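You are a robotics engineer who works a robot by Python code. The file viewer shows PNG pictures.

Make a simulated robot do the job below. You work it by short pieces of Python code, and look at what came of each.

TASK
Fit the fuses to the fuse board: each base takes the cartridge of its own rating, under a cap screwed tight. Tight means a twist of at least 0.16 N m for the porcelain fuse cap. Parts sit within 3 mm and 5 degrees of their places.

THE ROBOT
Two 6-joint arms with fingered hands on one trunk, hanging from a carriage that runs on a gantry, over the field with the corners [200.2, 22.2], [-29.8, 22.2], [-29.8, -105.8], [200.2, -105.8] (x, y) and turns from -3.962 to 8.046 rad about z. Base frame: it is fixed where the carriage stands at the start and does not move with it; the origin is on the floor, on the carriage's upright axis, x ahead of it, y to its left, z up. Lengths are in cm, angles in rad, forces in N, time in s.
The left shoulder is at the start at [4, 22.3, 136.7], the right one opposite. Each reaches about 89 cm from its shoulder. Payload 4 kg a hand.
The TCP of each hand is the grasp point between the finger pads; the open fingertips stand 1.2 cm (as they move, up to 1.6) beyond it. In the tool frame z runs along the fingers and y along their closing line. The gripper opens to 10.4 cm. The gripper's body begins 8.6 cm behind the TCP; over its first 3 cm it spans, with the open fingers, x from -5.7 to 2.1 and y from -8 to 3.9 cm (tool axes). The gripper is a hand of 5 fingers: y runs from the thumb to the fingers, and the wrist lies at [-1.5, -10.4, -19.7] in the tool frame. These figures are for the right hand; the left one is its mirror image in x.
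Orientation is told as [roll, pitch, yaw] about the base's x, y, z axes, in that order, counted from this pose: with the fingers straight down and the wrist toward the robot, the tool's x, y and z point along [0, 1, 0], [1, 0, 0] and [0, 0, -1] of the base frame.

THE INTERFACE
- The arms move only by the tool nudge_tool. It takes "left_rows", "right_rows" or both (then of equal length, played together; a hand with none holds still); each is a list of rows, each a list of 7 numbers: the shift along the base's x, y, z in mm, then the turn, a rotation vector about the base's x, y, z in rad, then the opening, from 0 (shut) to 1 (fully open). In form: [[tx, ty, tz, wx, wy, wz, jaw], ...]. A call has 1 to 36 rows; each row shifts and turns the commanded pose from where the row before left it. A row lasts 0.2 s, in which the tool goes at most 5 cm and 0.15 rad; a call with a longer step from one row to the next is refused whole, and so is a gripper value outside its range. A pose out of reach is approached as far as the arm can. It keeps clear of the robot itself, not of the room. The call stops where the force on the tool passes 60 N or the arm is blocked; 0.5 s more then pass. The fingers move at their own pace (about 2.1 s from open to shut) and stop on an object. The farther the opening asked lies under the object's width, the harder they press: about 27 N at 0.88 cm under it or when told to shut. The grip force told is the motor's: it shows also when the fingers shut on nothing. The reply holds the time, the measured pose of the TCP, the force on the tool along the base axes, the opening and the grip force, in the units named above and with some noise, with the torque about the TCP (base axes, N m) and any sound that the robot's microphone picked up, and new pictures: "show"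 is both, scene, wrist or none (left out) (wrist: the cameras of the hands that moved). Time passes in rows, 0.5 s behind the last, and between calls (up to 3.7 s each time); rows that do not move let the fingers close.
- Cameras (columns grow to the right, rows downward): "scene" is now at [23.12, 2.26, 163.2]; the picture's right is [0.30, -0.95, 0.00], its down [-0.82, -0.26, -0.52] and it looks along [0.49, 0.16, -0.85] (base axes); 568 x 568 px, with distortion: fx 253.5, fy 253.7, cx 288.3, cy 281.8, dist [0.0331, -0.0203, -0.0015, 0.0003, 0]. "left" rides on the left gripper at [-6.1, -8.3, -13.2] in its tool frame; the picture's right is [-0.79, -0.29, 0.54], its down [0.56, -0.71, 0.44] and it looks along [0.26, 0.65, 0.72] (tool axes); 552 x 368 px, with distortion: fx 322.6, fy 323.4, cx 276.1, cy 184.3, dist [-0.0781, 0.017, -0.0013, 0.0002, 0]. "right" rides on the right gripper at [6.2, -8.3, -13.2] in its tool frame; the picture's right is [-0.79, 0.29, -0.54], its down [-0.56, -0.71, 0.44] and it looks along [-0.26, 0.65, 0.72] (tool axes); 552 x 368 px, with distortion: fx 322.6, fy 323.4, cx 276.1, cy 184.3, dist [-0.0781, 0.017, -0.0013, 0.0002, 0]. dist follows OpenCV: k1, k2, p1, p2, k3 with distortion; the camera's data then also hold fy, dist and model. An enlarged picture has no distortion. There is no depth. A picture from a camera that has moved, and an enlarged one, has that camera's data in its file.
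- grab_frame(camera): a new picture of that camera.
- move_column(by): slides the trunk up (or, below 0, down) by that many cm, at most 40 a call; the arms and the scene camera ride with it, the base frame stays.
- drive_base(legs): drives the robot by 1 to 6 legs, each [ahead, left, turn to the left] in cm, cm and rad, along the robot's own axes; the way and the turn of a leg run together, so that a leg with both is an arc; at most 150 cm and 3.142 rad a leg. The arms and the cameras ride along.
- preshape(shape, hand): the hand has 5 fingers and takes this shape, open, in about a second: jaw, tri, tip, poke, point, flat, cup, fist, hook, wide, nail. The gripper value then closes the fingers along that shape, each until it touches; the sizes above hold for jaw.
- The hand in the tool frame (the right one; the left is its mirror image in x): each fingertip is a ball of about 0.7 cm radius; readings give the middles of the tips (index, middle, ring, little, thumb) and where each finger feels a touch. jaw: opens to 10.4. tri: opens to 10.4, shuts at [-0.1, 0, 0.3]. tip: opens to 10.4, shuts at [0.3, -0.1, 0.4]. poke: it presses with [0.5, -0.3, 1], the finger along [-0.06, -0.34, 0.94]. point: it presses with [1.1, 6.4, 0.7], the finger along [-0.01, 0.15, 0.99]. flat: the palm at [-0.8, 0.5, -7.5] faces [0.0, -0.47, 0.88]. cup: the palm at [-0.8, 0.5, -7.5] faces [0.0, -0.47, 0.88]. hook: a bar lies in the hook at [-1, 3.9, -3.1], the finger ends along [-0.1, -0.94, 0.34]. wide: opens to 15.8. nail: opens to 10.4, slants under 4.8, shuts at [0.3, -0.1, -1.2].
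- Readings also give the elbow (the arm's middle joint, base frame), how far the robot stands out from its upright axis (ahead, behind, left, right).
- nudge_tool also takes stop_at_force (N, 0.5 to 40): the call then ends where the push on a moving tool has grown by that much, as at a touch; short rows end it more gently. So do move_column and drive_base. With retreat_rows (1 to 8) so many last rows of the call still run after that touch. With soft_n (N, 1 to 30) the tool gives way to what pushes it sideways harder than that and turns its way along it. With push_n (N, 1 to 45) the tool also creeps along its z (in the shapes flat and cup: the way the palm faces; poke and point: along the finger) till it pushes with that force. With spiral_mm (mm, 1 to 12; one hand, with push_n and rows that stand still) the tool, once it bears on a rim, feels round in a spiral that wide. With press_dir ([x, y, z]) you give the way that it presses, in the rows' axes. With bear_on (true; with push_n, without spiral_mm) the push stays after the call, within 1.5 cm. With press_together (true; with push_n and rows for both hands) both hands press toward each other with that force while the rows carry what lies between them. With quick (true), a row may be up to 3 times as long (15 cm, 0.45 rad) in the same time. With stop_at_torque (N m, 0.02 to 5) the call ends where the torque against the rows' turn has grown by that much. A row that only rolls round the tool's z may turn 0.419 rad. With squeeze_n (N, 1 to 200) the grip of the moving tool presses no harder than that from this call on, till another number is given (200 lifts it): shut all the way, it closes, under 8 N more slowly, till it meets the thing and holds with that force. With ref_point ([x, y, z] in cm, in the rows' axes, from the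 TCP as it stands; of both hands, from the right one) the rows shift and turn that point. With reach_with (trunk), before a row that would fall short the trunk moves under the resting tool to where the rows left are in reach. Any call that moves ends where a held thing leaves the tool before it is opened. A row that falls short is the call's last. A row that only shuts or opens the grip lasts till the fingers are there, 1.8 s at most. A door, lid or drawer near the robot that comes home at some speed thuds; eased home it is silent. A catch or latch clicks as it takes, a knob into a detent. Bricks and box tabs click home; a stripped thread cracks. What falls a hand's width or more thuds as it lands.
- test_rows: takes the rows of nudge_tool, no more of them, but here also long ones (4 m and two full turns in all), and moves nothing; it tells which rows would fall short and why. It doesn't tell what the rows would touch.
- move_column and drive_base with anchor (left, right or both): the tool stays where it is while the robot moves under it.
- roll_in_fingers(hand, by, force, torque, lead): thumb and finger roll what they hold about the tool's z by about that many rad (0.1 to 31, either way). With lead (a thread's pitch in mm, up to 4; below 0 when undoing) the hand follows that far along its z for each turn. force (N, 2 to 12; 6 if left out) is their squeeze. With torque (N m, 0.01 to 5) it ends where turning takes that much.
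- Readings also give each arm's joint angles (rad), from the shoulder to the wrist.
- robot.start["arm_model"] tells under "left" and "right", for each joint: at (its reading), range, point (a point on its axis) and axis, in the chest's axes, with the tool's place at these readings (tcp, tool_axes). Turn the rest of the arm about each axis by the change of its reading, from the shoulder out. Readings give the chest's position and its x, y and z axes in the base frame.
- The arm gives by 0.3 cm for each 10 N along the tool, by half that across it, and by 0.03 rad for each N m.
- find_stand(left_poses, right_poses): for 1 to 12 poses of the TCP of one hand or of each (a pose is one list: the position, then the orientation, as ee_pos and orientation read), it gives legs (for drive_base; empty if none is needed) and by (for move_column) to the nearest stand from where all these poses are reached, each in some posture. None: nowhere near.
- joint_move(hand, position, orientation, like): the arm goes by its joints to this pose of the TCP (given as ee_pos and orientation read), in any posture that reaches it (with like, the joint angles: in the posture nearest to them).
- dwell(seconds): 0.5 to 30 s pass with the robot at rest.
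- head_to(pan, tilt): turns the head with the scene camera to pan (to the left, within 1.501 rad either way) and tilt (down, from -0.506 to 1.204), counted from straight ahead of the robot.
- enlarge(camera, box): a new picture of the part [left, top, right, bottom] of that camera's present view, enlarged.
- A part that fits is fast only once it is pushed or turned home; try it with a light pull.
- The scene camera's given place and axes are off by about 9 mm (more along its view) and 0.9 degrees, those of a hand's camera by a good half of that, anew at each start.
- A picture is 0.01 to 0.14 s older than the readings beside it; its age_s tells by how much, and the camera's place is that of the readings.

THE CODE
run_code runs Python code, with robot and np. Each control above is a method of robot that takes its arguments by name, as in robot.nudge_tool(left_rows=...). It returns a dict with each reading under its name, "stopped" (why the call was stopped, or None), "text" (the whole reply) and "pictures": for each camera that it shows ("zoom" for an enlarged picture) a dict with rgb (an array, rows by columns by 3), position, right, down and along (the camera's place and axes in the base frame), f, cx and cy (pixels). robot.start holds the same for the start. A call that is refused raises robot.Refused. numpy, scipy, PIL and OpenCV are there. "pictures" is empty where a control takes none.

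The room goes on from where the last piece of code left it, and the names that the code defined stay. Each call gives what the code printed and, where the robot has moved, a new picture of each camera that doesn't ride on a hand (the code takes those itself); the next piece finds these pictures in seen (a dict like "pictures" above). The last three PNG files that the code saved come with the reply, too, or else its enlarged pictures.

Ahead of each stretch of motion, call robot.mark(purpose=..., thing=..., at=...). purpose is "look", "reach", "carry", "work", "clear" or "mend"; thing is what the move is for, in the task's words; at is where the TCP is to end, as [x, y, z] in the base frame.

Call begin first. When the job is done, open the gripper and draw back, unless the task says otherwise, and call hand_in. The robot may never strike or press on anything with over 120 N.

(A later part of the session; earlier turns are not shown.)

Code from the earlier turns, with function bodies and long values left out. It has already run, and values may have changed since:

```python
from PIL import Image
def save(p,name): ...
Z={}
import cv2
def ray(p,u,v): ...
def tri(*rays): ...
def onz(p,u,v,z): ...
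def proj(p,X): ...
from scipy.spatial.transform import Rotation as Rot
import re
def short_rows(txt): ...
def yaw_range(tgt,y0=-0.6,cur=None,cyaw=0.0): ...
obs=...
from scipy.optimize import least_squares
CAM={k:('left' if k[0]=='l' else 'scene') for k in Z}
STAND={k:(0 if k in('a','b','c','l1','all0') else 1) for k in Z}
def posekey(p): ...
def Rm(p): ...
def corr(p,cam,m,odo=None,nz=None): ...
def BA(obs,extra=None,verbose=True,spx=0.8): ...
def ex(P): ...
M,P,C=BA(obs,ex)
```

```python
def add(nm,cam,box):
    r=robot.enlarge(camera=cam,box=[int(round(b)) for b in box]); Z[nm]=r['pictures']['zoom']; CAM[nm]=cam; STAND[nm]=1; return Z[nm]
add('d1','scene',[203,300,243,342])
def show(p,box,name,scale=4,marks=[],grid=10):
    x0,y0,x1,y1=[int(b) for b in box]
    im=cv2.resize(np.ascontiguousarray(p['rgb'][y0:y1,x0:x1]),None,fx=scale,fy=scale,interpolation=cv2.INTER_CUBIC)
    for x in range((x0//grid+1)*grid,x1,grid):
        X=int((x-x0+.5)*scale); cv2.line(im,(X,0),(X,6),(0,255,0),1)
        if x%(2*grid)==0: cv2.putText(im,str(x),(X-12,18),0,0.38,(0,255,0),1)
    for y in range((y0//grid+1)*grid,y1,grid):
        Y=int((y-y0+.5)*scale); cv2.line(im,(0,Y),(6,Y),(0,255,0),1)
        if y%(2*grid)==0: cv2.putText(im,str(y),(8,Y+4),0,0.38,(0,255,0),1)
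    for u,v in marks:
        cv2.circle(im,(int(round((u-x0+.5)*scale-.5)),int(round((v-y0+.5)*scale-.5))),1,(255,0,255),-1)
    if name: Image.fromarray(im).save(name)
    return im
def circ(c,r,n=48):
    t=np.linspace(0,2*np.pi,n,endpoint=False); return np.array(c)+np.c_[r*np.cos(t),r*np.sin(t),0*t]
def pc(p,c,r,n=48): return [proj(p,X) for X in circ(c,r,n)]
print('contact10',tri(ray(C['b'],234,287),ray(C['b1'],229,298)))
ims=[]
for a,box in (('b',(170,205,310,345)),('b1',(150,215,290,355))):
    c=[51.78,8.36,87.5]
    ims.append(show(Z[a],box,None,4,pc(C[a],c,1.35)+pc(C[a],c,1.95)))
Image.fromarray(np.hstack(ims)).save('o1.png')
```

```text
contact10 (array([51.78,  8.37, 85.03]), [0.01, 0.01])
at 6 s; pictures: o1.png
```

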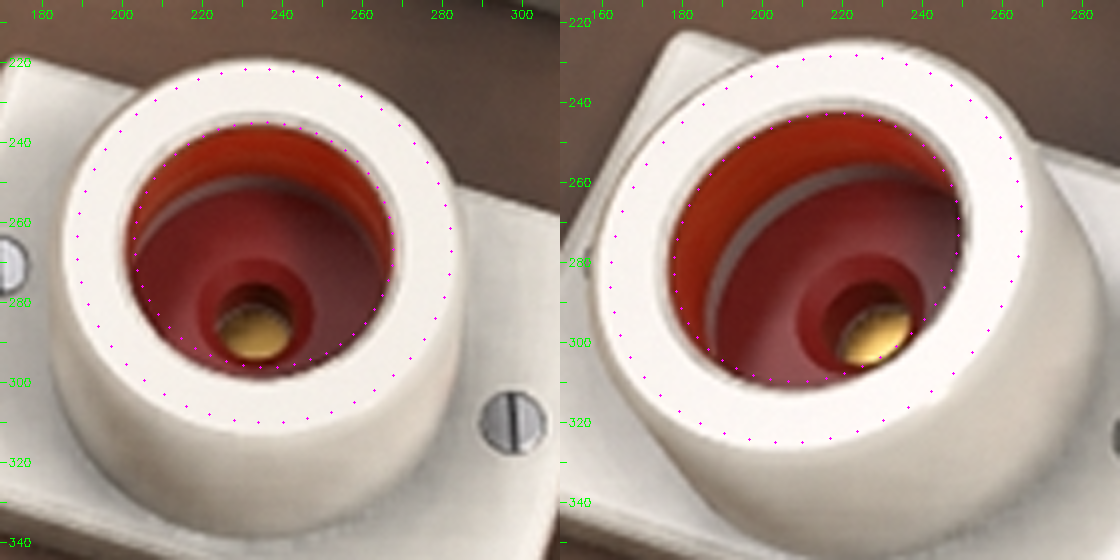

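```python
robot.mark(purpose='reach',thing='20 A cartridge',at=[69.4,30.5,86.3])
r=robot.preshape(shape='tri',hand='left'); last=r
print(r['text'])
cur=np.array(r['left_ee_pos'])
for yaw in (-0.4,-0.3,-0.2,0,0.4):
    d=(np.array([69.5,30.5,86.0])-cur)*10
    print(yaw,robot.test_rows(left_rows=[[*d,0,0,yaw,0.4]])['text'][:500])
L=robot.grab_frame(camera='left')['pictures']['left']; save(L,'L1.png'); Z['lf1']=L; CAM['lf1']='left'; STAND['lf1']=1
```

```text
clock: 6.5
left_ee_pos: [58.79, 42.95, 98.17]
left_orientation: [-0.001, 0.002, 0.007]
left_wrist_force: [0.5, -0.1, 0.4]
left_wrist_torque: [0.02, 0.0, 0.01]
left_grip_width: 10.4
left_grasp_force: 0.1
left_shape: tri
left_fingertips: [[-1.12, 5.85, 0.36], [1.07, 5.9, 0.31], [2.69, -0.71, -5.28], [4.23, -1.1, -5.72], [0.0, -5.84, 0.16]]
left_joint angles: [0.298, 0.962, 0.0, 1.199, 1.115, -1.031, -0.353]
left_elbow: [21.37, 26.74, 119.01]
right_ee_pos: [57.88, -62.05, 108.66]
right_orientation: [0.0, -0.001, 0.008]
right_wrist_force: [-0.3, -0.3, 0.0]
right_wrist_torque: [-0.02, 0.03, -0.04]
right_grip_width: 10.35
right_grasp_force: 0.1
right_shape: jaw
right_fingertips: [[1.07, 5.82, 0.28], [-0.98, 5.9, 0.39], [-3.11, 5.85, 0.1], [-5.52, 5.44, -1.83], [0.06, -5.92, 0.14]]
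right_joint angles: [-0.663, 2.014, 0.0, 2.155, 0.487, -0.522, 1.597]
right_elbow: [24.65, -76.86, 146.46]
trunk travel left (down, up): [-70.0, 10.0]
robot x, y, heading: [9.1, -23.48, 0.005]
stands out: [57.8, 9.4, 72.7, 61.4]
chest position: [8.99, -23.8, 136.74]
chest axes: [[1.0, 0.0062, 0.0], [-0.0062, 1.0, 0.0], [0.0, 0.0, 1.0]]
head pan, tilt: [0.307, 1.026]
-0.4 left hand would fall short: row 1 (row 1: the arm is stretched; short by 3.2 cm and 0.052 rad; the last pose is in reach with the trunk moved by -5.0 cm; with reach_with the robot looks for a place from which the rows are in reach)
left fingertips at the last pose, as now bent (base frame): [[74.5, 27.3, 85.7], [75.4, 29.2, 85.6], [69.9, 33.2, 91.3], [70.1, 34.8, 91.7], [64.1, 32.8, 85.8]]
-0.3 left hand would fall short: row 1 (row 1: the arm is stretched; short by 1.8 cm and 0.017 rad; the last pose is in reach with the trunk moved by -15.0 cm; with reach_with the robot looks for a place from which the rows are in reach)
left fingertips at the last pose, as now bent (base frame): [[74.8, 27.8, 85.7], [75.5, 29.8, 85.6], [69.6, 33.2, 91.3], [69.7, 34.9, 91.7], [63.9, 32.2, 85.8]]
-0.2 every row is in reach
left fingertips at the last pose, as now bent (base frame): [[75.0, 28.3, 85.7], [75.5, 30.4, 85.6], [69.3, 33.2, 91.3], [69.3, 34.9, 91.7], [63.7, 31.7, 85.8]]
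0 every row is in reach
left fingertips at the last pose, as now bent (base frame): [[75.3, 29.5, 85.7], [75.4, 31.6, 85.6], [68.8, 33.1, 91.3], [68.4, 34.7, 91.7], [63.6, 30.5, 85.8]]
0.4 every row is in reach
left fingertips at the last pose, as now bent (base frame): [[75.3, 31.8, 85.7], [74.5, 33.8, 85.6], [67.9, 32.6, 91.3], [66.9, 34.0, 91.7], [64.1, 28.2, 85.8]]
at 6 s; pictures: scene, L1.png
```

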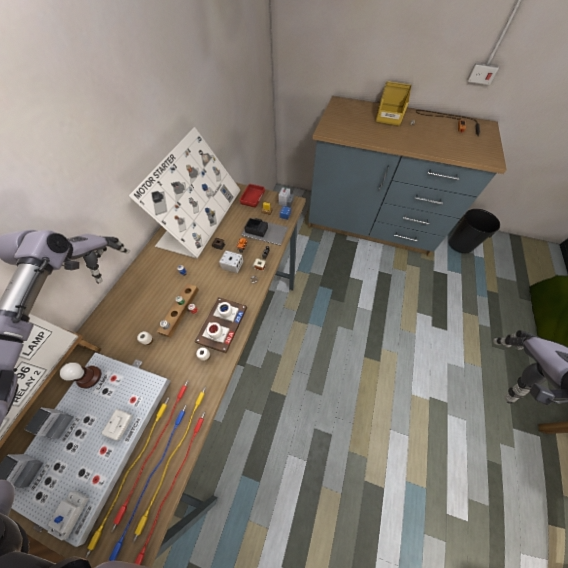

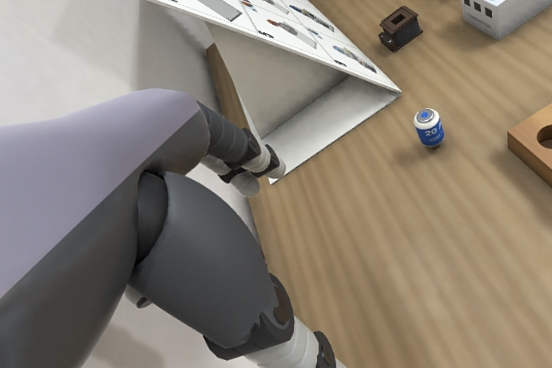

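```python
from scipy.interpolate import CubicSpline, PchipInterpolator
R0=np.array([[0,1,0],[1,0,0],[0,0,-1]],float).T
def Rtool(r): return Rot.from_euler('xyz',r['left_orientation']).as_matrix()@R0
def t2b(r,v): return np.array(r['left_ee_pos'])+Rtool(r)@np.array(v,float)
def b2t(r,X): return Rtool(r).T@(np.array(X,float)-np.array(r['left_ee_pos']))
JAW=1.0
def plan(pts,ori,jaw=None,v=14.,w=0.55,n=None,jspan=(0,1),rspan=(0,1),start=None):
    p0=np.array(last['left_ee_pos']) if start is None else np.array(start)
    pts=np.vstack([p0,np.atleast_2d(pts)])
    if np.isscalar(ori): ori=[0,0,ori]
    rv=(Rot.from_euler('xyz',ori)*Rot.from_euler('xyz',last['left_orientation']).inv()).as_rotvec() if ori is not None else np.zeros(3)
    s=np.r_[0,np.cumsum(np.linalg.norm(np.diff(pts,axis=0),axis=1))+1e-6*np.arange(1,len(pts))]
    cs=PchipInterpolator(s,pts,axis=0)
    if n is None: n=int(max(2,np.ceil(s[-1]/(v*0.2)*1.35),np.ceil(np.linalg.norm(rv)/(w*0.2)*1.35/(rspan[1]-rspan[0]))))
    n=min(n,36)
    t=np.linspace(0,1,n+1); e=0.7*(3*t**2-2*t**3)+0.3*t
    Pp=cs(e*s[-1]); er=np.clip((t-rspan[0])/(rspan[1]-rspan[0]),0,1); er=0.6*(3*er**2-2*er**3)+0.4*er
    j1=JAW if jaw is None else jaw
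    ej=np.clip((t-jspan[0])/(jspan[1]-jspan[0]),0,1)
    return [[*map(float,(Pp[i+1]-Pp[i])*10),*map(float,rv*(er[i+1]-er[i])),float(JAW+(j1-JAW)*ej[i+1])] for i in range(n)]
def brief(r):
    print('t',r['clock'],'stop',r['stopped'],'pos',r['left_ee_pos'],'ori',r['left_orientation'],'F',r['left_wrist_force'],'T',r['left_wrist_torque'],'w',r['left_grip_width'],'g',r['left_grasp_force'])
    for ln in r['text'].split('\n'):
        if not re.match(r'(clock|left_(ee|ori|wrist|grip|grasp|shape|joint|elbow)|right_|trunk|robot x|stands|chest|head)',ln): print('   ',ln)
def run(rows,**kw):
    global last,JAW
    r=robot.nudge_tool(left_rows=rows,**kw); last=r; JAW=rows[-1][6]; brief(r); return r
def ok(rows):
    t=robot.test_rows(left_rows=rows)['text']
    if not t.startswith('every row'): print(t); return False
    return True
RD={'lf1':last}
def snap(nm,box=None,cam='left'):
    if box is None:
        Z[nm]=robot.grab_frame(camera=cam)['pictures'][cam]; CAM[nm]=cam; STAND[nm]=1
    else: add(nm,cam,box)
    RD[nm]=last; save(Z[nm],nm+'.png'); return Z[nm]
snap('lf1z',[170,110,320,210])
rows=plan([69.4,30.5,91.3],0.45,0.42)
print(len(rows))
if ok(rows): run(rows); snap('lf2')
```

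```text
9
t 8.8 stop None pos [69.49, 30.49, 91.35] ori [0.001, -0.001, 0.451] F [-0.3, 0.2, -0.4] T [-0.01, -0.02, -0.01] w 4.75 g 3.8
    left_fingertips: [[-0.79, 2.89, 0.39], [1.0, 2.86, 0.37], [2.6, -0.66, -5.54], [4.24, -1.0, -6.08], [-0.02, -3.35, 0.28]]
    left joints allow a turn about the tool's z of: [0.873, -1.222]
at 9 s; pictures: scene, lf1z.png, lf2.png
```

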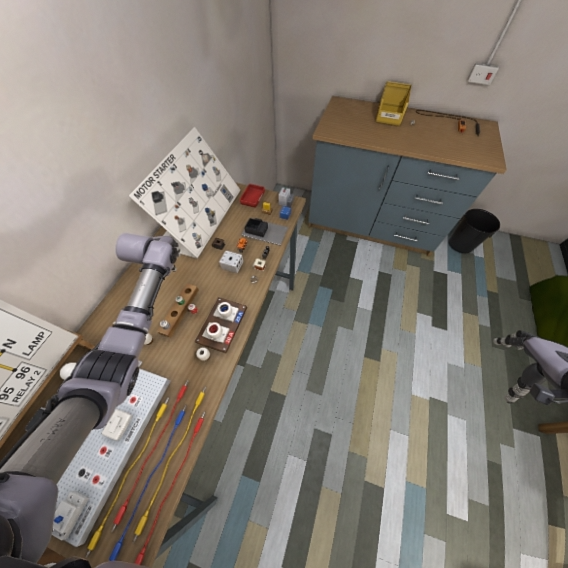

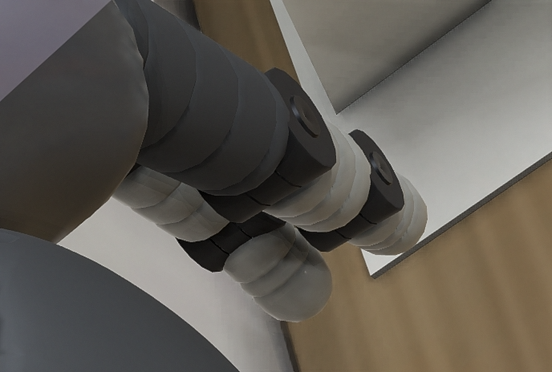

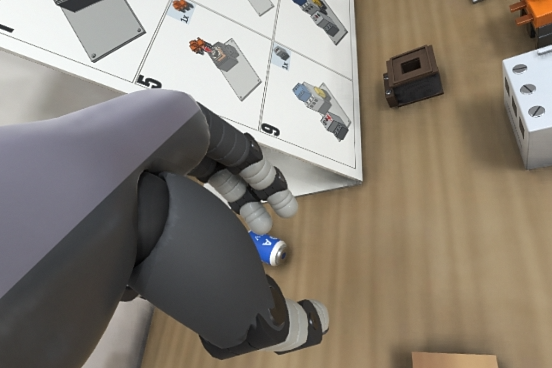

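```python
snap('lf2z',[200,175,365,285]); snap('lf2s',[150,235,215,300],'scene')
q=corr(Z['lf2z'],'left',M['left'])
print([proj(q,[69.44,30.52,z]) for z in (87.04,85,82.1)])
```

```text
[array([385.38, 326.2 ]), array([432.7 , 351.13]), array([489.62, 381.12])]
at 9 s; pictures: lf2z.png, lf2s.png
```

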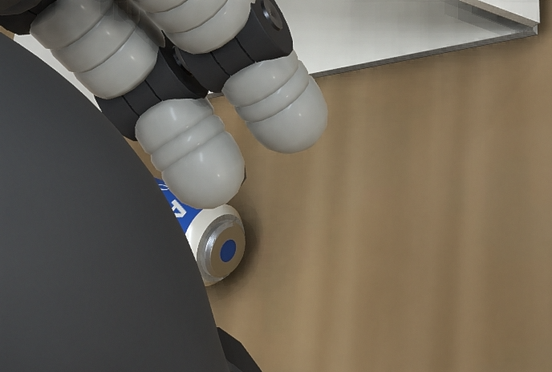

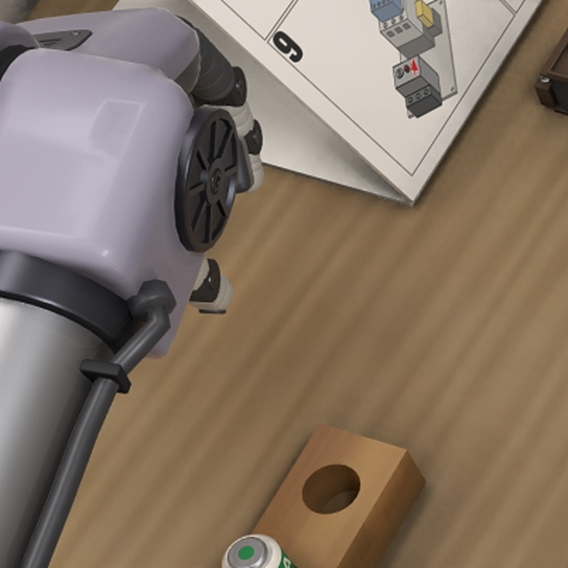

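```python
snap('lf3'); snap('lf3z',[190,175,355,285])
q=corr(Z['lf3'],'left',M['left'])
print('pc',proj(q,P['pc']),'r1',proj(q,P['r1']),'r2',proj(q,P['r2']))
print('end then',onz(q,282,255,83.2),'end later',onz(corr(Z['lf2z'],'left',M['left']),228,250,83.2))
snap('s3',[130,215,225,310],'scene')
```

```text
pc [357.88 186.18] r1 [405.48 358.56] r2 [488.11 362.97]
end then [72.04 35.59 83.2 ] end later [72.59 37.03 83.2 ]
at 9 s; pictures: lf3.png, lf3z.png, s3.png
```

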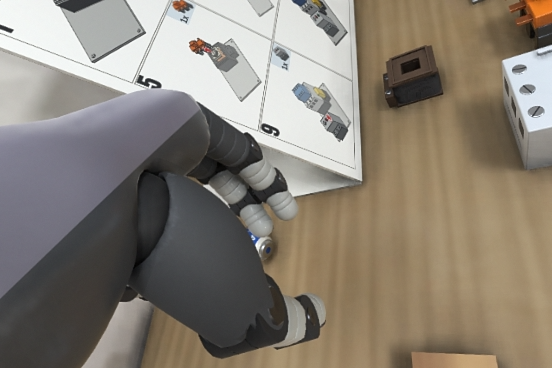

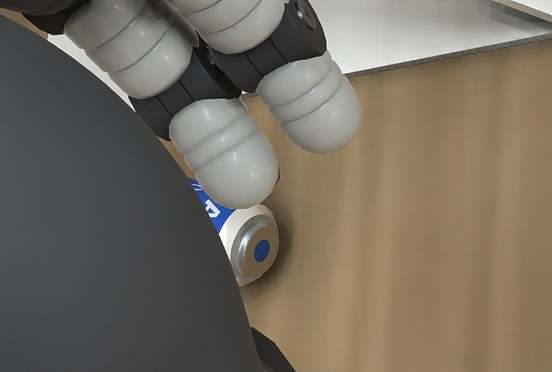

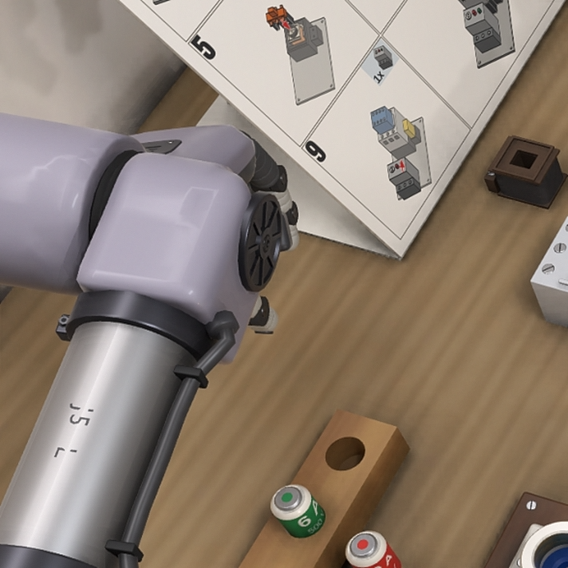

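```python
r=robot.dwell(seconds=0.5); last=r; brief(r)
snap('lf4a',[330,130,432,198]); snap('lf4b',[400,300,502,368]); snap('lf4c',[215,180,335,340])
snap('lf4d',[235,215,310,265]); snap('lf4'); snap('lf4e',[370,30,552,152])
ims=[show(Z['lf4a'],(0,0,552,368),None,1,grid=25),show(Z['lf4b'],(0,0,552,368),None,1,grid=25)]
print([Z[k]['rgb'].shape for k in('lf4a','lf4b','lf4c','lf4d')])
save(Z['lf4a'],'o1.png');save(Z['lf4c'],'o2.png');save(Z['lf4d'],'o3.png')
```

```text
t 9.7 stop None pos [69.49, 30.49, 91.35] ori [0.002, 0.0, 0.449] F [0.7, 0.3, 0.2] T [0.01, 0.02, -0.04] w 4.35 g 0.1
    left_mean force: [0.14, -0.15, -0.01]
    left_fingertips: [[-0.79, 2.89, 0.39], [0.93, 2.92, 0.31], [2.6, -0.66, -5.54], [4.12, -0.93, -6.12], [0.03, -3.01, 0.33]]
[(372, 552, 3), (372, 552, 3), (372, 552, 3), (372, 552, 3)]
at 10 s; pictures: scene, o1.png, o2.png, o3.png
```

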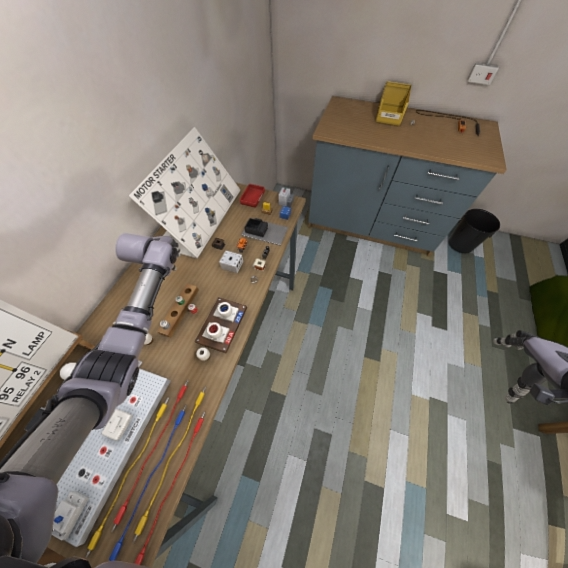

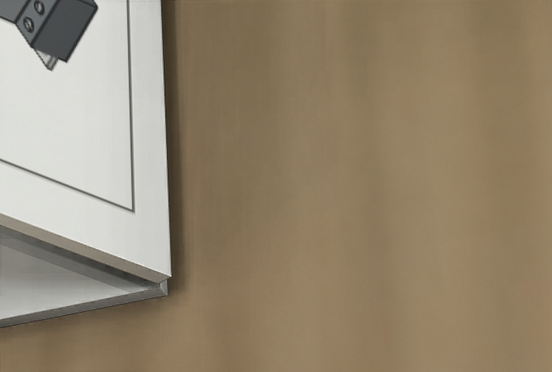

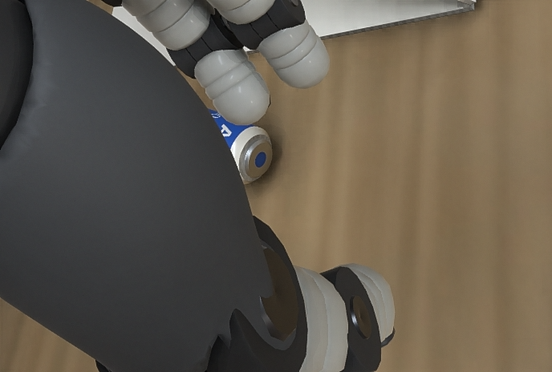

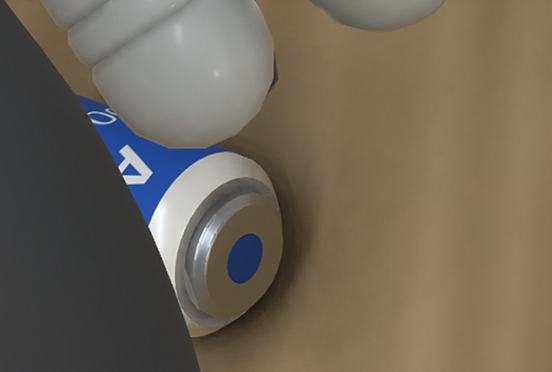

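```python
snap('s4',[185,228,255,298],'scene')
save(Z['lf4b'],'o1.png');save(Z['lf4e'],'o2.png');save(Z['s4'],'o3.png')
import os
for f in ['lf4a','lf4b','lf4c','lf4d','lf4','lf4e','s4']: os.remove(f+'.png')
```

```text
at 10 s; pictures: o1.png, o2.png, o3.png
```

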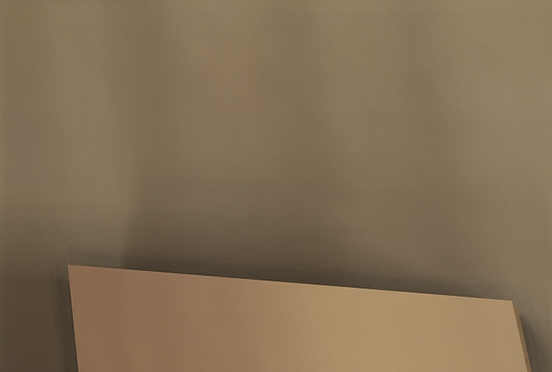

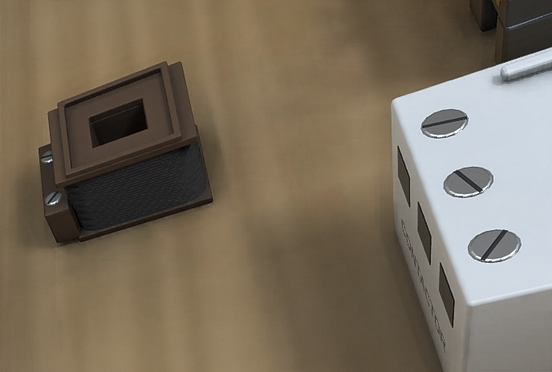

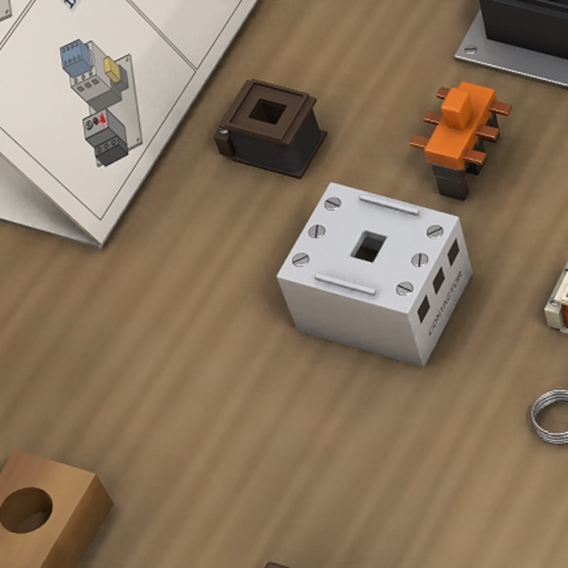

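```python
show(Z['lf1'],(350,0,552,110),'o1.png',5)
snap('s5',[478,320,568,410],'scene')
```

```text
at 10 s; pictures: o1.png, s5.png
```

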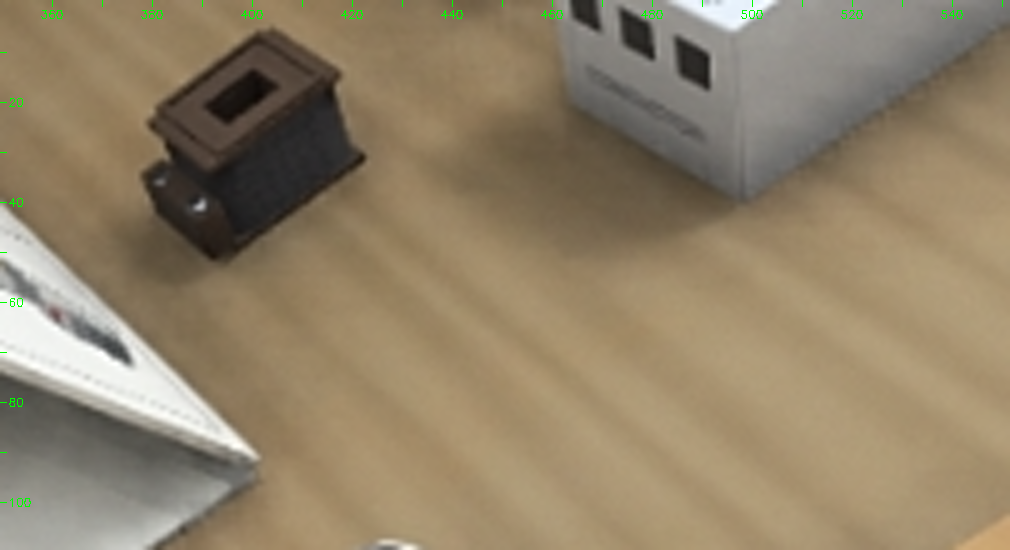

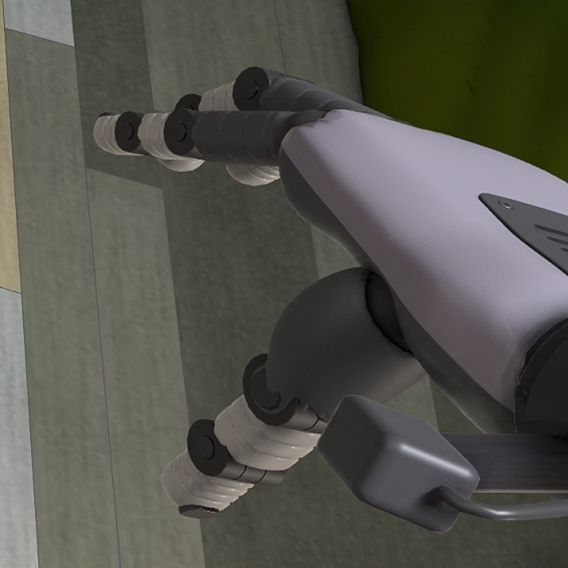

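```python
obs['pc']+=[('lf4a',171.5,277),('s4',103,246)]
obs['pf']=[('lf4a',133,211),('s4',100.5,220)]
obs['r1']+=[('lf4b',68.5,265),('s4',18.5,451)]
obs['r2']+=[('lf4b',512,301),('s4',95,473)]
obs['k1']=[('lf4e',444.5,123),('s4',332.5,204)]
obs['k2']=[('lf4e',468.5,182),('s4',317,231.5)]
obs['k3']=[('lf4e',494.5,245.5),('s4',300.5,260),('a',544.5,62.5)]
obs['k2'].append(('a',555.5,34))
obs['bob']=[('lf4e',118.5,122.5),('s4',267.5,111.5),('lf1',397.9,18.7)]
obs['bobs']=[('lf4e',54,199),('s4',225,134),('lf1',389.4,40.2)]
obs['bobc']=[('lf4e',213.5,202.5),('lf1',422.5,31.3)]
M,P,C=BA(obs,ex,spx=1.0)
q=corr(Z['lf4c'],'left',M['left'])
tips=[t2b(RD['lf4c'],t) for t in RD['lf4c']['left_fingertips']]
def ballpts(p,X,r=0.7,n=36):
    d=X-p['position']; d/=np.linalg.norm(d); a=np.cross(d,[0,0,1]); a/=np.linalg.norm(a); b=np.cross(d,a)
    return [proj(p,X+r*(np.cos(t)*a+np.sin(t)*b)) for t in np.linspace(0,2*np.pi,n,endpoint=False)]
show(Z['lf4c'],(170,0,420,372),'o1.png',2,sum([ballpts(q,tips[i]) for i in (0,1,4)],[]))
```

```text
chi2 65.5 dof 75
scene [0.72 0.32 0.15] [-0.52  6.55 -0.26] left [-0.5   0.04  0.7 ] [ 0.05 -1.25 -8.14] odo [-0.01  0.03] -0.7810992670169258
blue [70.15 30.73 86.65] sd [0.16 0.16 0.33] res [0.9, 0.3, 1.2, 0.8]
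red [57.39 19.19 86.65] sd [0.18 0.18 0.33] res [0.6, 0.7, 0.4, 0.2]
green [58.55 24.43 87.02] sd [0.19 0.2  0.37] res [0.3, 0.3]
grey [49.42 24.6  86.88] sd [0.2  0.2  0.36] res [0.1, 0.1]
capA [44.86  8.88 85.94] sd [0.22 0.22 0.37] res [0.3, 0.3]
capB [43.84 28.7  85.84] sd [0.2  0.21 0.37] res [0.3, 0.3]
s1 [63.91 13.   83.02] sd [0.19 0.2  0.34] res [0.1, 0.1]
s2 [63.86  3.79 83.02] sd [0.2  0.22 0.34] res [0.1, 0.1]
s3 [48.46  3.9  83.02] sd [0.21 0.23 0.34] res [0.5, 0.5]
s4 [48.5  13.09 83.02] sd [0.21 0.22 0.34] res [0.5, 0.4]
p20 [59.94  5.5  84.28] sd [0.21 0.22 0.38] res [0.2, 0.2]
p10 [52.36  5.58 84.25] sd [0.21 0.22 0.38] res [0.5, 0.5]
b20 [60.02  8.42 86.99] sd [0.21 0.21 0.37] res [0.9, 0.8]
b10 [52.39  8.44 87.21] sd [0.21 0.22 0.37] res [2.1, 1.9]
r1 [65.72 26.26 84.31] sd [0.17 0.17 0.33] res [0.9, 1.3, 0.7, 0.4, 0.6, 2.1]
r2 [65.71 22.29 84.35] sd [0.17 0.18 0.33] res [0.3, 1.9, 0.3, 0.6, 2.1]
r3 [46.73 26.41 84.31] sd [0.19 0.2  0.33] res [0.4, 0.4]
r4 [46.75 22.41 84.31] sd [0.2  0.2  0.33] res [0.6, 0.7]
r4b [46.76 22.53 81.69] sd [0.2  0.2  0.34] res [0.2, 0.1]
h1 [63.15 24.38 84.24] sd [0.19 0.2  0.38] res [0.6, 0.5]
pc [78.28 29.56 81.91] sd [0.17 0.17 0.35] res [1.2, 0.3, 0.5, 0.3, 0.5]
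r1b [65.71 26.26 81.69] sd [0.17 0.18 0.34] res [0.5, 0.5]
pf [79.11 29.85 82.71] sd [0.22 0.19 0.4 ] res [0.3, 1.1]
k1 [81.36 17.89 86.06] sd [0.19 0.18 0.35] res [0.1, 0.2]
k2 [79.69 17.88 86.04] sd [0.18 0.18 0.34] res [0.4, 0.5, 0.8]
k3 [77.97 17.88 86.08] sd [0.18 0.18 0.34] res [0.2, 0.4, 0.7]
bob [86.69 24.24 84.26] sd [0.2  0.18 0.36] res [0.6, 1.1, 0.3]
bobs [85.74 26.45 83.04] sd [0.2  0.18 0.37] res [1.3, 1.9, 0.3]
bobc [85.18 22.38 81.42] sd [0.3  0.18 0.45] res [0.1, 0.5]
at 10 s; pictures: o1.png
```

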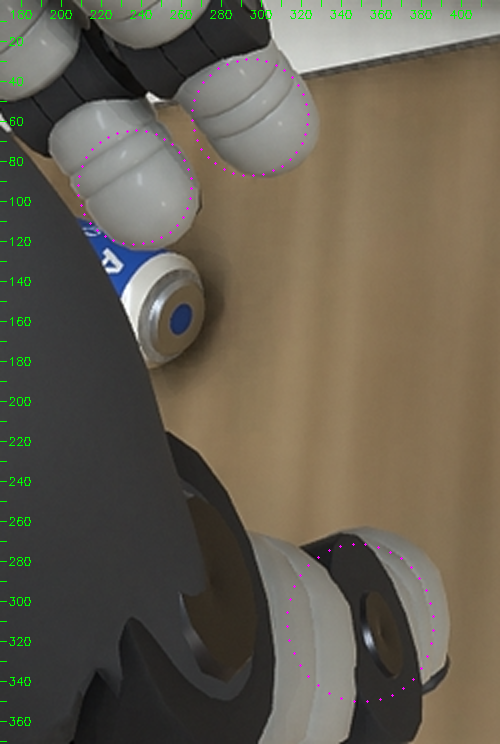

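```python
TIPS=[('lf4c',0,[(329,62),(323,79),(304,88),(288,84)]),('lf4c',1,[(270,97),(262,117),(243,124),(228,120)]),
      ('lf1z',0,[(427,215),(420,240),(400,254),(380,253)]),('lf1z',1,[(332,285),(322,310),(298,322),(275,319)])]
# camera pose in the tool frame as given
for k in ('lf1z','lf4c'):
    r=RD[k]; print(k,b2t(r,Z[k]['position']),(Rtool(r).T@Rm(Z[k])).T.round(4).tolist())
def tipres(m):
    out=[]
    for a,i,pts in TIPS:
        q=corr(Z[a],'left',m); X=t2b(RD[a],RD[a]['left_fingertips'][i])
        for u,v in pts:
            o,d=ray(q,u,v); out.append(np.linalg.norm(np.cross(X-o,d))-0.7)
    return np.array(out)
print(tipres(M['left']))
import inspect
def BA(obs,extra=None,verbose=True,spx=1.0,only=None):
    names=list(obs); views=sorted({a for v in obs.values() for a,_,_ in v})
    pk={a:posekey(Z[a]) for a in views}; pks=sorted(set(pk.values())); pi={a:pks.index(pk[a]) for a in views}
    pcam={pi[a]:CAM[a] for a in views}
    X0=[tri(*[ray(corr(Z[a],CAM[a],M[CAM[a]]),u,w) for a,u,w in obs[k]])[0] if k not in P else P[k] for k in names]
    n=len(names); m=len(pks)
    x0=np.r_[M['scene'],M['left'],np.zeros(3),np.zeros(6*m),np.ravel(X0)]
    def unpack(x):
        return {'scene':x[:6],'left':x[6:12]},x[12:15],x[15:15+6*m].reshape(m,6),dict(zip(names,x[15+6*m:].reshape(n,3)))
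    def cams(x):
        M,odo,nz,P=unpack(x)
        return {a:corr(Z[a],CAM[a],M[CAM[a]],odo if STAND[a]==0 else None,nz[pi[a]]) for a in views}
    def f(x):
        M,odo,nz,P=unpack(x); C=cams(x); res=[]
        for k in names:
            for a,u,w in obs[k]: res+=list((proj(C[a],P[k])-[u,w])/spx)
        res+=list(M['scene']/[.45,.45,.8,.009,.009,.009])+list(M['left']/[.3,.3,.55,.006,.006,.006])+list(odo/[.1,.1,.002])
        for i in range(m): res+=list(nz[i]/([.03]*3+[.0015]*3 if pcam[i]=='left' else [.03]*3+[.0007]*3))
        res+=list(tipres(M['left'])/0.08)
        if extra: res+=list(extra(P))
        return np.array(res)
    s=least_squares(f,x0,x_scale='jac')
    M2,odo,nz,P2=unpack(s.x); cov=np.linalg.inv(s.jac.T@s.jac); sd=np.sqrt(np.diag(cov)); C=cams(s.x)
    if verbose:
        print('chi2',round(2*s.cost,1),'dof',len(s.fun)-len(s.x))
        print('scene',M2['scene'][:3],M2['scene'][3:]*1000,'left',M2['left'][:3],M2['left'][3:]*1000,'sd',sd[6:9],'odo',odo[:2],odo[2]*1000)
        print('tips',tipres(M2['left']))
        for i,k in enumerate(names):
            if only is None or k in only: print(k,P2[k],'sd',sd[15+6*m+3*i:18+6*m+3*i],'res',[round(float(np.linalg.norm(proj(C[a],P2[k])-[u,w])),1) for a,u,w in obs[k]])
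    return M2,P2,C
M,P,C=BA(obs,ex,only=['blue','red','green','capA','capB','b20','b10','r1','r1b','pc'])
show(Z['lf4d'],(120,130,320,360),'o1.png',4)
```

```text
lf1z [ -6.34  -8.25 -13.28] [[-0.7893, -0.2859, 0.5435], [0.5569, -0.706, 0.4374], [0.2587, 0.6479, 0.7164]]
lf4c [ -6.31  -8.27 -13.33] [[-0.789, -0.2878, 0.5428], [0.558, -0.7053, 0.4372], [0.2571, 0.6478, 0.7171]]
[ 0.13  0.15  0.05 -0.06  0.12  0.15  0.07 -0.01  0.11  0.17  0.15  0.05
  0.28  0.28  0.17  0.02]
chi2 68.9 dof 91
scene [ 0.7   0.28 -0.06] [ 0.48  6.28 -0.24] left [-0.67 -0.02  0.47] [ 1.03 -1.43 -8.78] sd [0.07 0.07 0.21] odo [-0.01  0.01] -0.6639562501224772
tips [-0.03 -0.01 -0.04 -0.05 -0.06 -0.    0.01  0.03 -0.06 -0.01  0.01 -0.02
  0.09  0.09  0.03 -0.02]
blue [70.12 30.75 86.95] sd [0.11 0.11 0.16] res [0.9, 0.3, 1.2, 0.7]
red [57.35 19.2  86.95] sd [0.12 0.13 0.16] res [0.6, 0.7, 0.4, 0.2]
green [58.51 24.44 87.33] sd [0.14 0.15 0.23] res [0.3, 0.3]
capA [44.84  8.89 86.23] sd [0.16 0.17 0.25] res [0.3, 0.3]
capB [43.81 28.7  86.14] sd [0.15 0.16 0.23] res [0.3, 0.3]
b20 [59.98  8.44 87.28] sd [0.16 0.16 0.26] res [0.9, 0.8]
b10 [52.36  8.46 87.5 ] sd [0.16 0.16 0.25] res [2.1, 1.9]
r1 [65.68 26.28 84.61] sd [0.11 0.12 0.16] res [0.9, 1.2, 0.7, 0.5, 0.5, 2.1]
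pc [78.24 29.57 82.22] sd [0.11 0.12 0.18] res [1.3, 0.3, 0.6, 0.3, 0.5]
r1b [65.68 26.27 81.99] sd [0.11 0.12 0.17] res [0.5, 0.5]
at 10 s; pictures: o1.png
```

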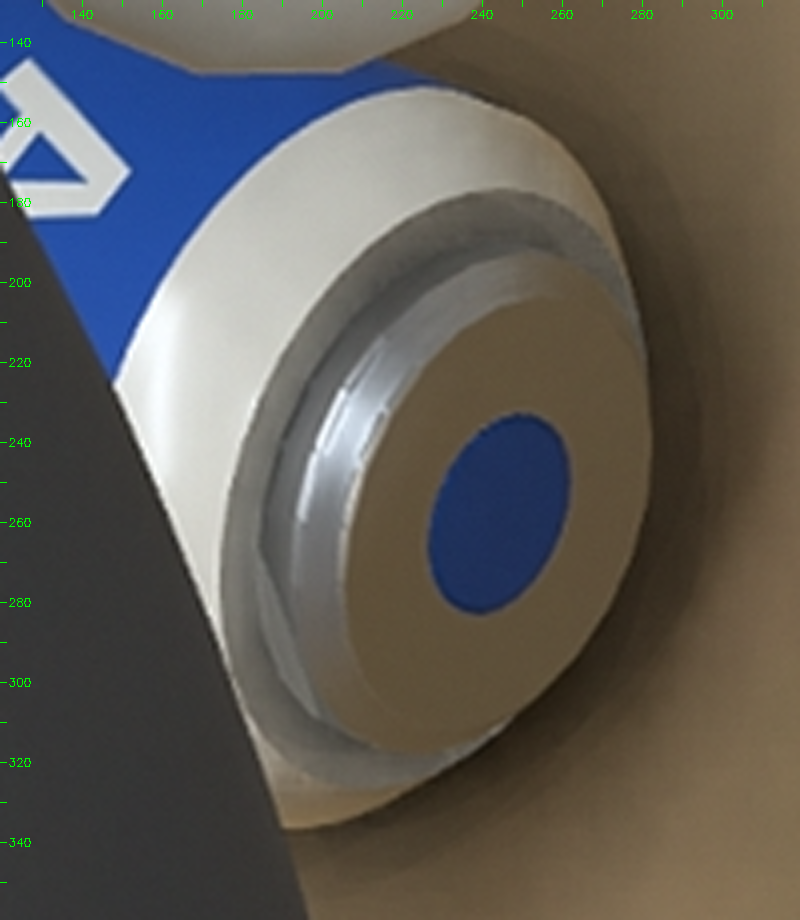

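```python
ZT=82.0
def blob(p,seed,cond,up=4):
    im=cv2.resize(p['rgb'],None,fx=up,fy=up,interpolation=cv2.INTER_CUBIC).astype(float)
    m=cond(im[...,0],im[...,1],im[...,2]).astype(np.uint8)
    n,lab=cv2.connectedComponents(m); l=lab[int(seed[1]*up),int(seed[0]*up)]
    assert l>0
    c=max(cv2.findContours((lab==l).astype(np.uint8),cv2.RETR_EXTERNAL,cv2.CHAIN_APPROX_NONE)[0],key=len)[:,0,:]
    return (c+.5)/up-.5
def cq(a): return corr(Z[a],CAM[a],M[CAM[a]])
def rays(q,pts):
    pts=np.atleast_2d(np.array(pts,float))
    if q.get('dist') is not None: return np.array([ray(q,*p)[1] for p in pts])
    d=np.outer((pts[:,0]-q['cx'])/q['f'],q['right'])+np.outer((pts[:,1]-q['cy'])/q['f'],q['down'])+q['along']
    return d/np.linalg.norm(d,axis=1)[:,None]
def circres(q,pts,c,a,r):
    d=rays(q,pts); o=q['position']; t=((c-o)@a)/(d@a); X=o+d*t[:,None]
    return np.linalg.norm(X-c,axis=1)-r
def silres(q,pts,c,a,r):
    d=rays(q,pts); n=np.cross(d,a); n/=np.linalg.norm(n,axis=1)[:,None]
    return np.abs(n@(c-q['position']))-r
# profile from the standing view
q=C['l1']; c0=P['blue']; up=np.array([0,0,1.])
disc=blob(Z['l1'],(143.5,164.5),lambda r,g,b:b-r>55)
print('disc r',circres(q,disc,c0,up,0).mean())
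lab=blob(Z['l1'],(140,225),lambda r,g,b:b-r>25)
show(Z['l1'],(95,135,215,275),'o1.png',6,[proj(q,X) for z,r in[(0,.62),(-.62,1.1),(-3.75,1.1),(-4.95,.6)] for X in circ(c0+[0,0,z],r)])
q=cq('lf4d'); disc=blob(Z['lf4d'],(244,258),lambda r,g,b:b-r>8)
def ax(az,el): return np.array([np.cos(az)*np.cos(el),np.sin(az)*np.cos(el),np.sin(el)])
edge=[(148.5,224),(155,208),(165,191),(180,173),(200,158),(215,152.5),(228,151.3)]
def f(x,free):
    c=np.array([x[0],x[1],ZT+1.1]); a=ax(x[2],x[5]*free)
    return np.r_[circres(q,disc[::6],c,a,x[3])/0.005,circres(q,edge,c+a*x[4],a,1.1)/0.02,x[5]*(1-free)]
for free in (0,1):
    s=least_squares(f,[72.6,37,1.3,.28,.6,0],args=(free,)); print(s.x.round(3).tolist(),2*s.cost,len(s.fun))
```

```text
disc r 0.30779666084944207
[66.509, 21.381, 1.195, 21.666, 18.098, 0.0] 0.035581075237483446 89
[72.928, 37.658, 1.177, 0.295, 0.602, -0.005] 7.1291446673634 89
at 10 s; pictures: o1.png
```

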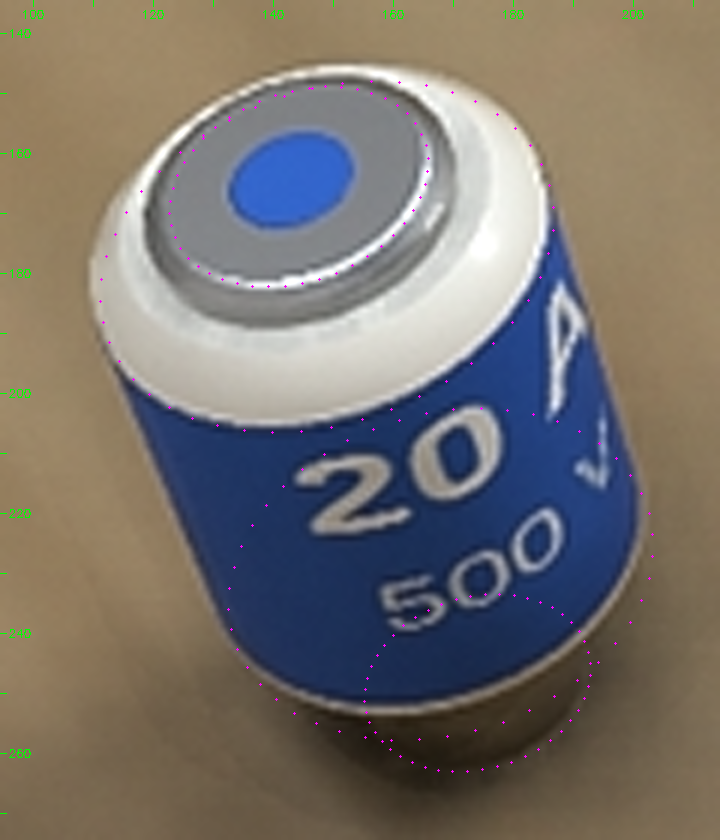

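```python
Hd=np.array([72.93,37.66,83.1]); az=1.177; a_c=ax(az,0)
def ori_from(yaw,tilt):
    return (Rot.from_euler('z',yaw)*Rot.from_euler('x',tilt)).as_euler('xyz')
# poster side edge: intersect the two planes
def plane(q,p1,p2):
    n=np.cross(ray(q,*p1)[1],ray(q,*p2)[1]); return n/np.linalg.norm(n)
n1=plane(cq('lf4'),(361,181),(0,47)); n2=plane(cq('s3'),(403,259),(122,0)); n3=plane(cq('lf1'),(401,91),(175,0))
for a,b in((n1,n2),(n2,n3),(n1,n3)):
    d=np.cross(a,b); print(d/np.linalg.norm(d)*np.sign(d[2]))
print('base plate corner',onz(cq('lf1z'),371,277,82.2))
def tst(pos,ori,dz=0):
    d=(np.array(pos)+[0,0,dz]-last['left_ee_pos'])*10
    rv=(Rot.from_euler('xyz',ori)*Rot.from_euler('xyz',last['left_orientation']).inv()).as_rotvec()
    return robot.test_rows(left_rows=[[*d,*rv,0.4]])['text'].split('\n')[0][:200]
for dz in (0,6,8,10,12):
    print(dz,'pick',tst([73.4,38.8,83.4],ori_from(az-np.pi/2,np.radians(38)),dz))
for yaw in (-0.8,-0.4,0,0.4,0.8):
    print(yaw,'ins',tst([60,8.6,88.8],ori_from(yaw,np.radians(-52)),10),'| hi',tst([60,8.6,95],ori_from(yaw,np.radians(-52)),10))
```

```text
[0.01 0.51 0.86]
[-0.    0.48  0.88]
[-0.01  0.48  0.88]
base plate corner [77.99 48.69 82.2 ]
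0 pick left hand would fall short: row 1 (row 1: the arm is stretched; short by 3.1 cm and 0.279 rad; the last pose is in reach with the trunk moved by -15.0 cm; with reach_with the robot looks for a place f
6 pick every row is in reach
8 pick every row is in reach
10 pick every row is in reach
12 pick every row is in reach
-0.8 ins every row is in reach | hi every row is in reach
-0.4 ins every row is in reach | hi every row is in reach
0 ins every row is in reach | hi every row is in reach
0.4 ins every row is in reach | hi every row is in reach
0.8 ins every row is in reach | hi every row is in reach
at 10 s; pictures: scene
```

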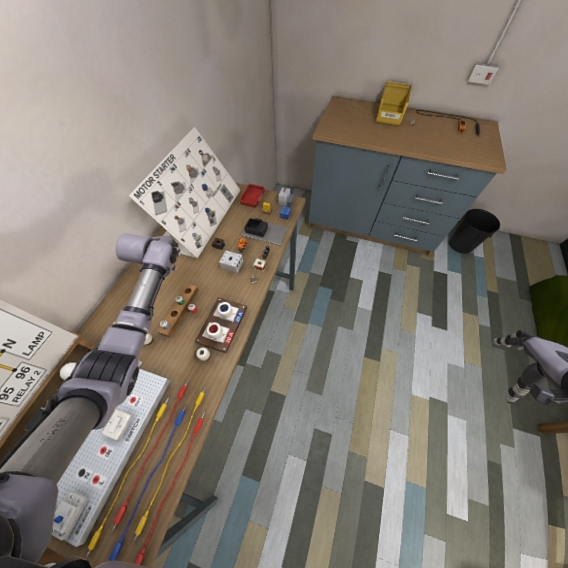

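```python
robot.mark(purpose='mend',thing='fallen 20 A cartridge',at=[73.4,38.8,83.4])
r=robot.move_column(by=-9,anchor='left'); last=r; brief(r)
r=robot.preshape(shape='tip',hand='left'); last=r; brief(r); JAW=1.0
print(r['chest position'],r['left_joint angles'],r['left_elbow'])
snap('lf5'); 
```

```text
t 11.6 stop None pos [69.56, 30.5, 91.6] ori [0.002, 0.0, 0.449] F [0.8, -0.8, 0.4] T [0.01, 0.0, 0.0] w 4.35 g 0.0
    left_fingertips: [[-0.79, 2.89, 0.39], [0.93, 2.92, 0.31], [2.6, -0.66, -5.54], [4.12, -0.93, -6.12], [0.03, -3.01, 0.33]]
t 12.5 stop None pos [69.49, 30.52, 91.46] ori [0.002, 0.0, 0.449] F [-0.7, -0.1, 0.7] T [0.04, 0.01, -0.01] w 9.93 g 0.1
    left_fingertips: [[-1.11, 5.81, 0.26], [0.99, -0.42, -4.37], [2.6, -0.66, -5.54], [4.12, -0.93, -6.12], [0.03, -5.96, 0.23]]
[9.09, -23.79, 127.85] [0.545, 0.51, 0.0, 1.29, 0.262, -1.248, 0.302] [30.95, 15.44, 103.81]
at 13 s; pictures: scene, lf5.png
```

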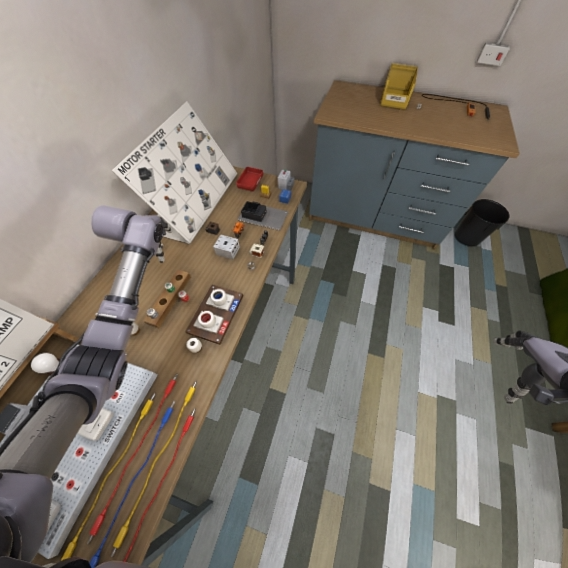

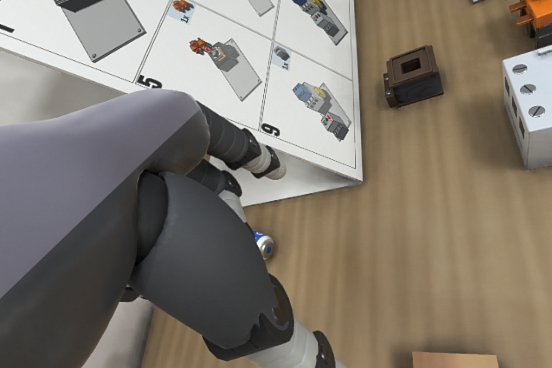

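```python
AM=robot.start['arm_model']['left']
def fk(qj,chest,cax):
    Rr=np.eye(3); t=np.zeros(3); pts=[]
    for i in range(7):
        p=np.array(AM['point'][i]); pts.append(Rr@p+t)
        axv=np.array(AM['axis'][i])
        if np.linalg.norm(axv)<.5: continue
        Q=Rot.from_rotvec(axv/np.linalg.norm(axv)*(qj[i]-AM['at'][i])).as_matrix()
        t=t+Rr@(p-Q@p); Rr=Rr@Q
    Cx=np.array(cax).T
    return Cx@(Rr@np.array(AM['tcp'])+t)+chest, Cx@Rr@np.array(AM['tool_axes']).T, np.array(pts)@Cx.T+chest
def ik(pos,Rt,q0):
    ch=np.array(last['chest position']); cax=last['chest axes']
    def f(x):
        p,R_,_=fk(np.insert(x,2,0),ch,cax); return np.r_[p-pos,20*Rot.from_matrix(R_@Rt.T).as_rotvec()]
    s=least_squares(f,np.delete(q0,2)); qj=np.insert(s.x,2,0); return qj,fk(qj,ch,cax)[2],np.linalg.norm(s.fun)
def hand_spheres(w):
    yt=w/2+0.7
    S=[(-0.9,yt,0.35,.75),(-1.1,yt+0.5,-1.7,.9),(-1.2,0.45*yt+3.2,-4,1.0),(0,-yt,0.3,.8),(0,-yt-0.5,-2.2,1.1),(0,-0.4*yt-3.2,-5,1.4),(0,-4.5,-8,2.0)]
    S+=[(x,3,-7.5,1.1) for x in(-1.3,1,3,4.7)]+[(1,2.4,-2.7,.9),(2.9,2.2,-3,.9),(4.8,1.8,-3.8,.9),(4.1,-.9,-6.1,.7),(4,-2,-10.5,1.8),(2,-6,-12,3)]
    S+=[(-7.1,-9.2,-14.3,3.1),(1.5,-10.4,-19.7,6)]
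    return np.array(S)
OB={'green':(58.5,24.44,1.15,87.35),'grey':(49.4,24.6,1.15,87.3),'red':(57.35,19.2,1.15,87),'capA':(44.84,8.89,1.8,86.3),'capB':(43.8,28.7,1.8,86.3),'b20':(60,8.45,2.1,87.4),'b10':(52.36,8.45,2.1,87.4),'bulb':(27,42,4,95),'cont':(79.7,14.5,5,86.5)}
def clear(X,r):
    d={}
    for k,(x,y,R_,z) in OB.items():
        h=np.hypot(X[0]-x,X[1]-y)-R_; v=X[2]-z
        d[k]=(np.hypot(max(h,0),max(v,0)) if max(h,v)>0 else max(h,v))-r
    def box(lo,hi): return np.linalg.norm(np.maximum(np.maximum(np.array(lo)-X,X-np.array(hi)),0))-r
    d['rack']=box((46.7,22.3,0),(65.7,26.4,84.65)); d['board']=box((47.7,3,0),(64.7,13.9,83.4)); d['table']=X[2]-ZT-r
    e=np.array([0,.49,.872]); v=X-np.array([78.1,29.57,82.2]); s=np.clip(v@e,0,30)
    d['poster']=np.linalg.norm([min(v[0],0),*(v-s*e)[1:]])-r-0.2
    return d
def check(rows,skip=(),w0=None,arm=True):
    p=np.array(last['left_ee_pos'],float); Rt=Rtool(last); qj=np.array(last['left_joint angles']); w=last['left_grip_width'] if w0 is None else w0
    best={}; minarm=999
    for i,row in enumerate(rows):
        p=p+np.array(row[:3])/10; Rt=Rot.from_rotvec(row[3:6]).as_matrix()@Rt
        w=w+np.clip(row[6]*10.4-w,-0.85,1.0)
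        for j,s in enumerate(hand_spheres(w)):
            for k,dv in clear(p+Rt@s[:3],s[3]).items():
                if k not in skip and dv<best.get(k,(3,))[0]: best[k]=(round(float(dv),2),i,j)
        if arm:
            qj,pts,e=ik(p,Rt,qj)
            for tt in np.linspace(0,1,6):
                minarm=min(minarm,min(clear(pts[3]*(1-tt)+pts[5]*tt,6.5).values()))
    print('clearances (cm,row,sphere)',best,'forearm',round(minarm,1),'q',qj)
alpha=np.radians(38); oriP=ori_from(az-np.pi/2,alpha)
RP=Rot.from_euler('xyz',oriP).as_matrix()@R0
G=Hd+a_c*1.25; tcpG=G-RP@np.array([-0.35,0,0.35]); print('G',G,'tcp',tcpG)
pre=tcpG+np.array([-0.5,-1.0,3.4])
rows=plan([[70.3,33.2,90.8],pre],oriP,0.38,n=12,jspan=(0,0.55))
check(rows); ok(rows)
rows2=rows+[[*((tcpG-pre)*10/4),0,0,0,0.38]]*4
check(rows2)
```

```text
G [73.41 38.81 83.1 ] tcp [73.43 38.87 83.59]
clearances (cm,row,sphere) {'poster': (1.26, 11, 2)} forearm 10.0 q [ 0.57  0.53  0.    1.    0.43 -0.74 -0.9 ]
clearances (cm,row,sphere) {'poster': (1.09, 13, 2), 'table': (0.01, 15, 0), 'green': (1.68, 15, 17)} forearm 8.1 q [ 0.65  0.5   0.    0.78  0.48 -0.61 -1.03]
at 13 s; pictures: scene
```

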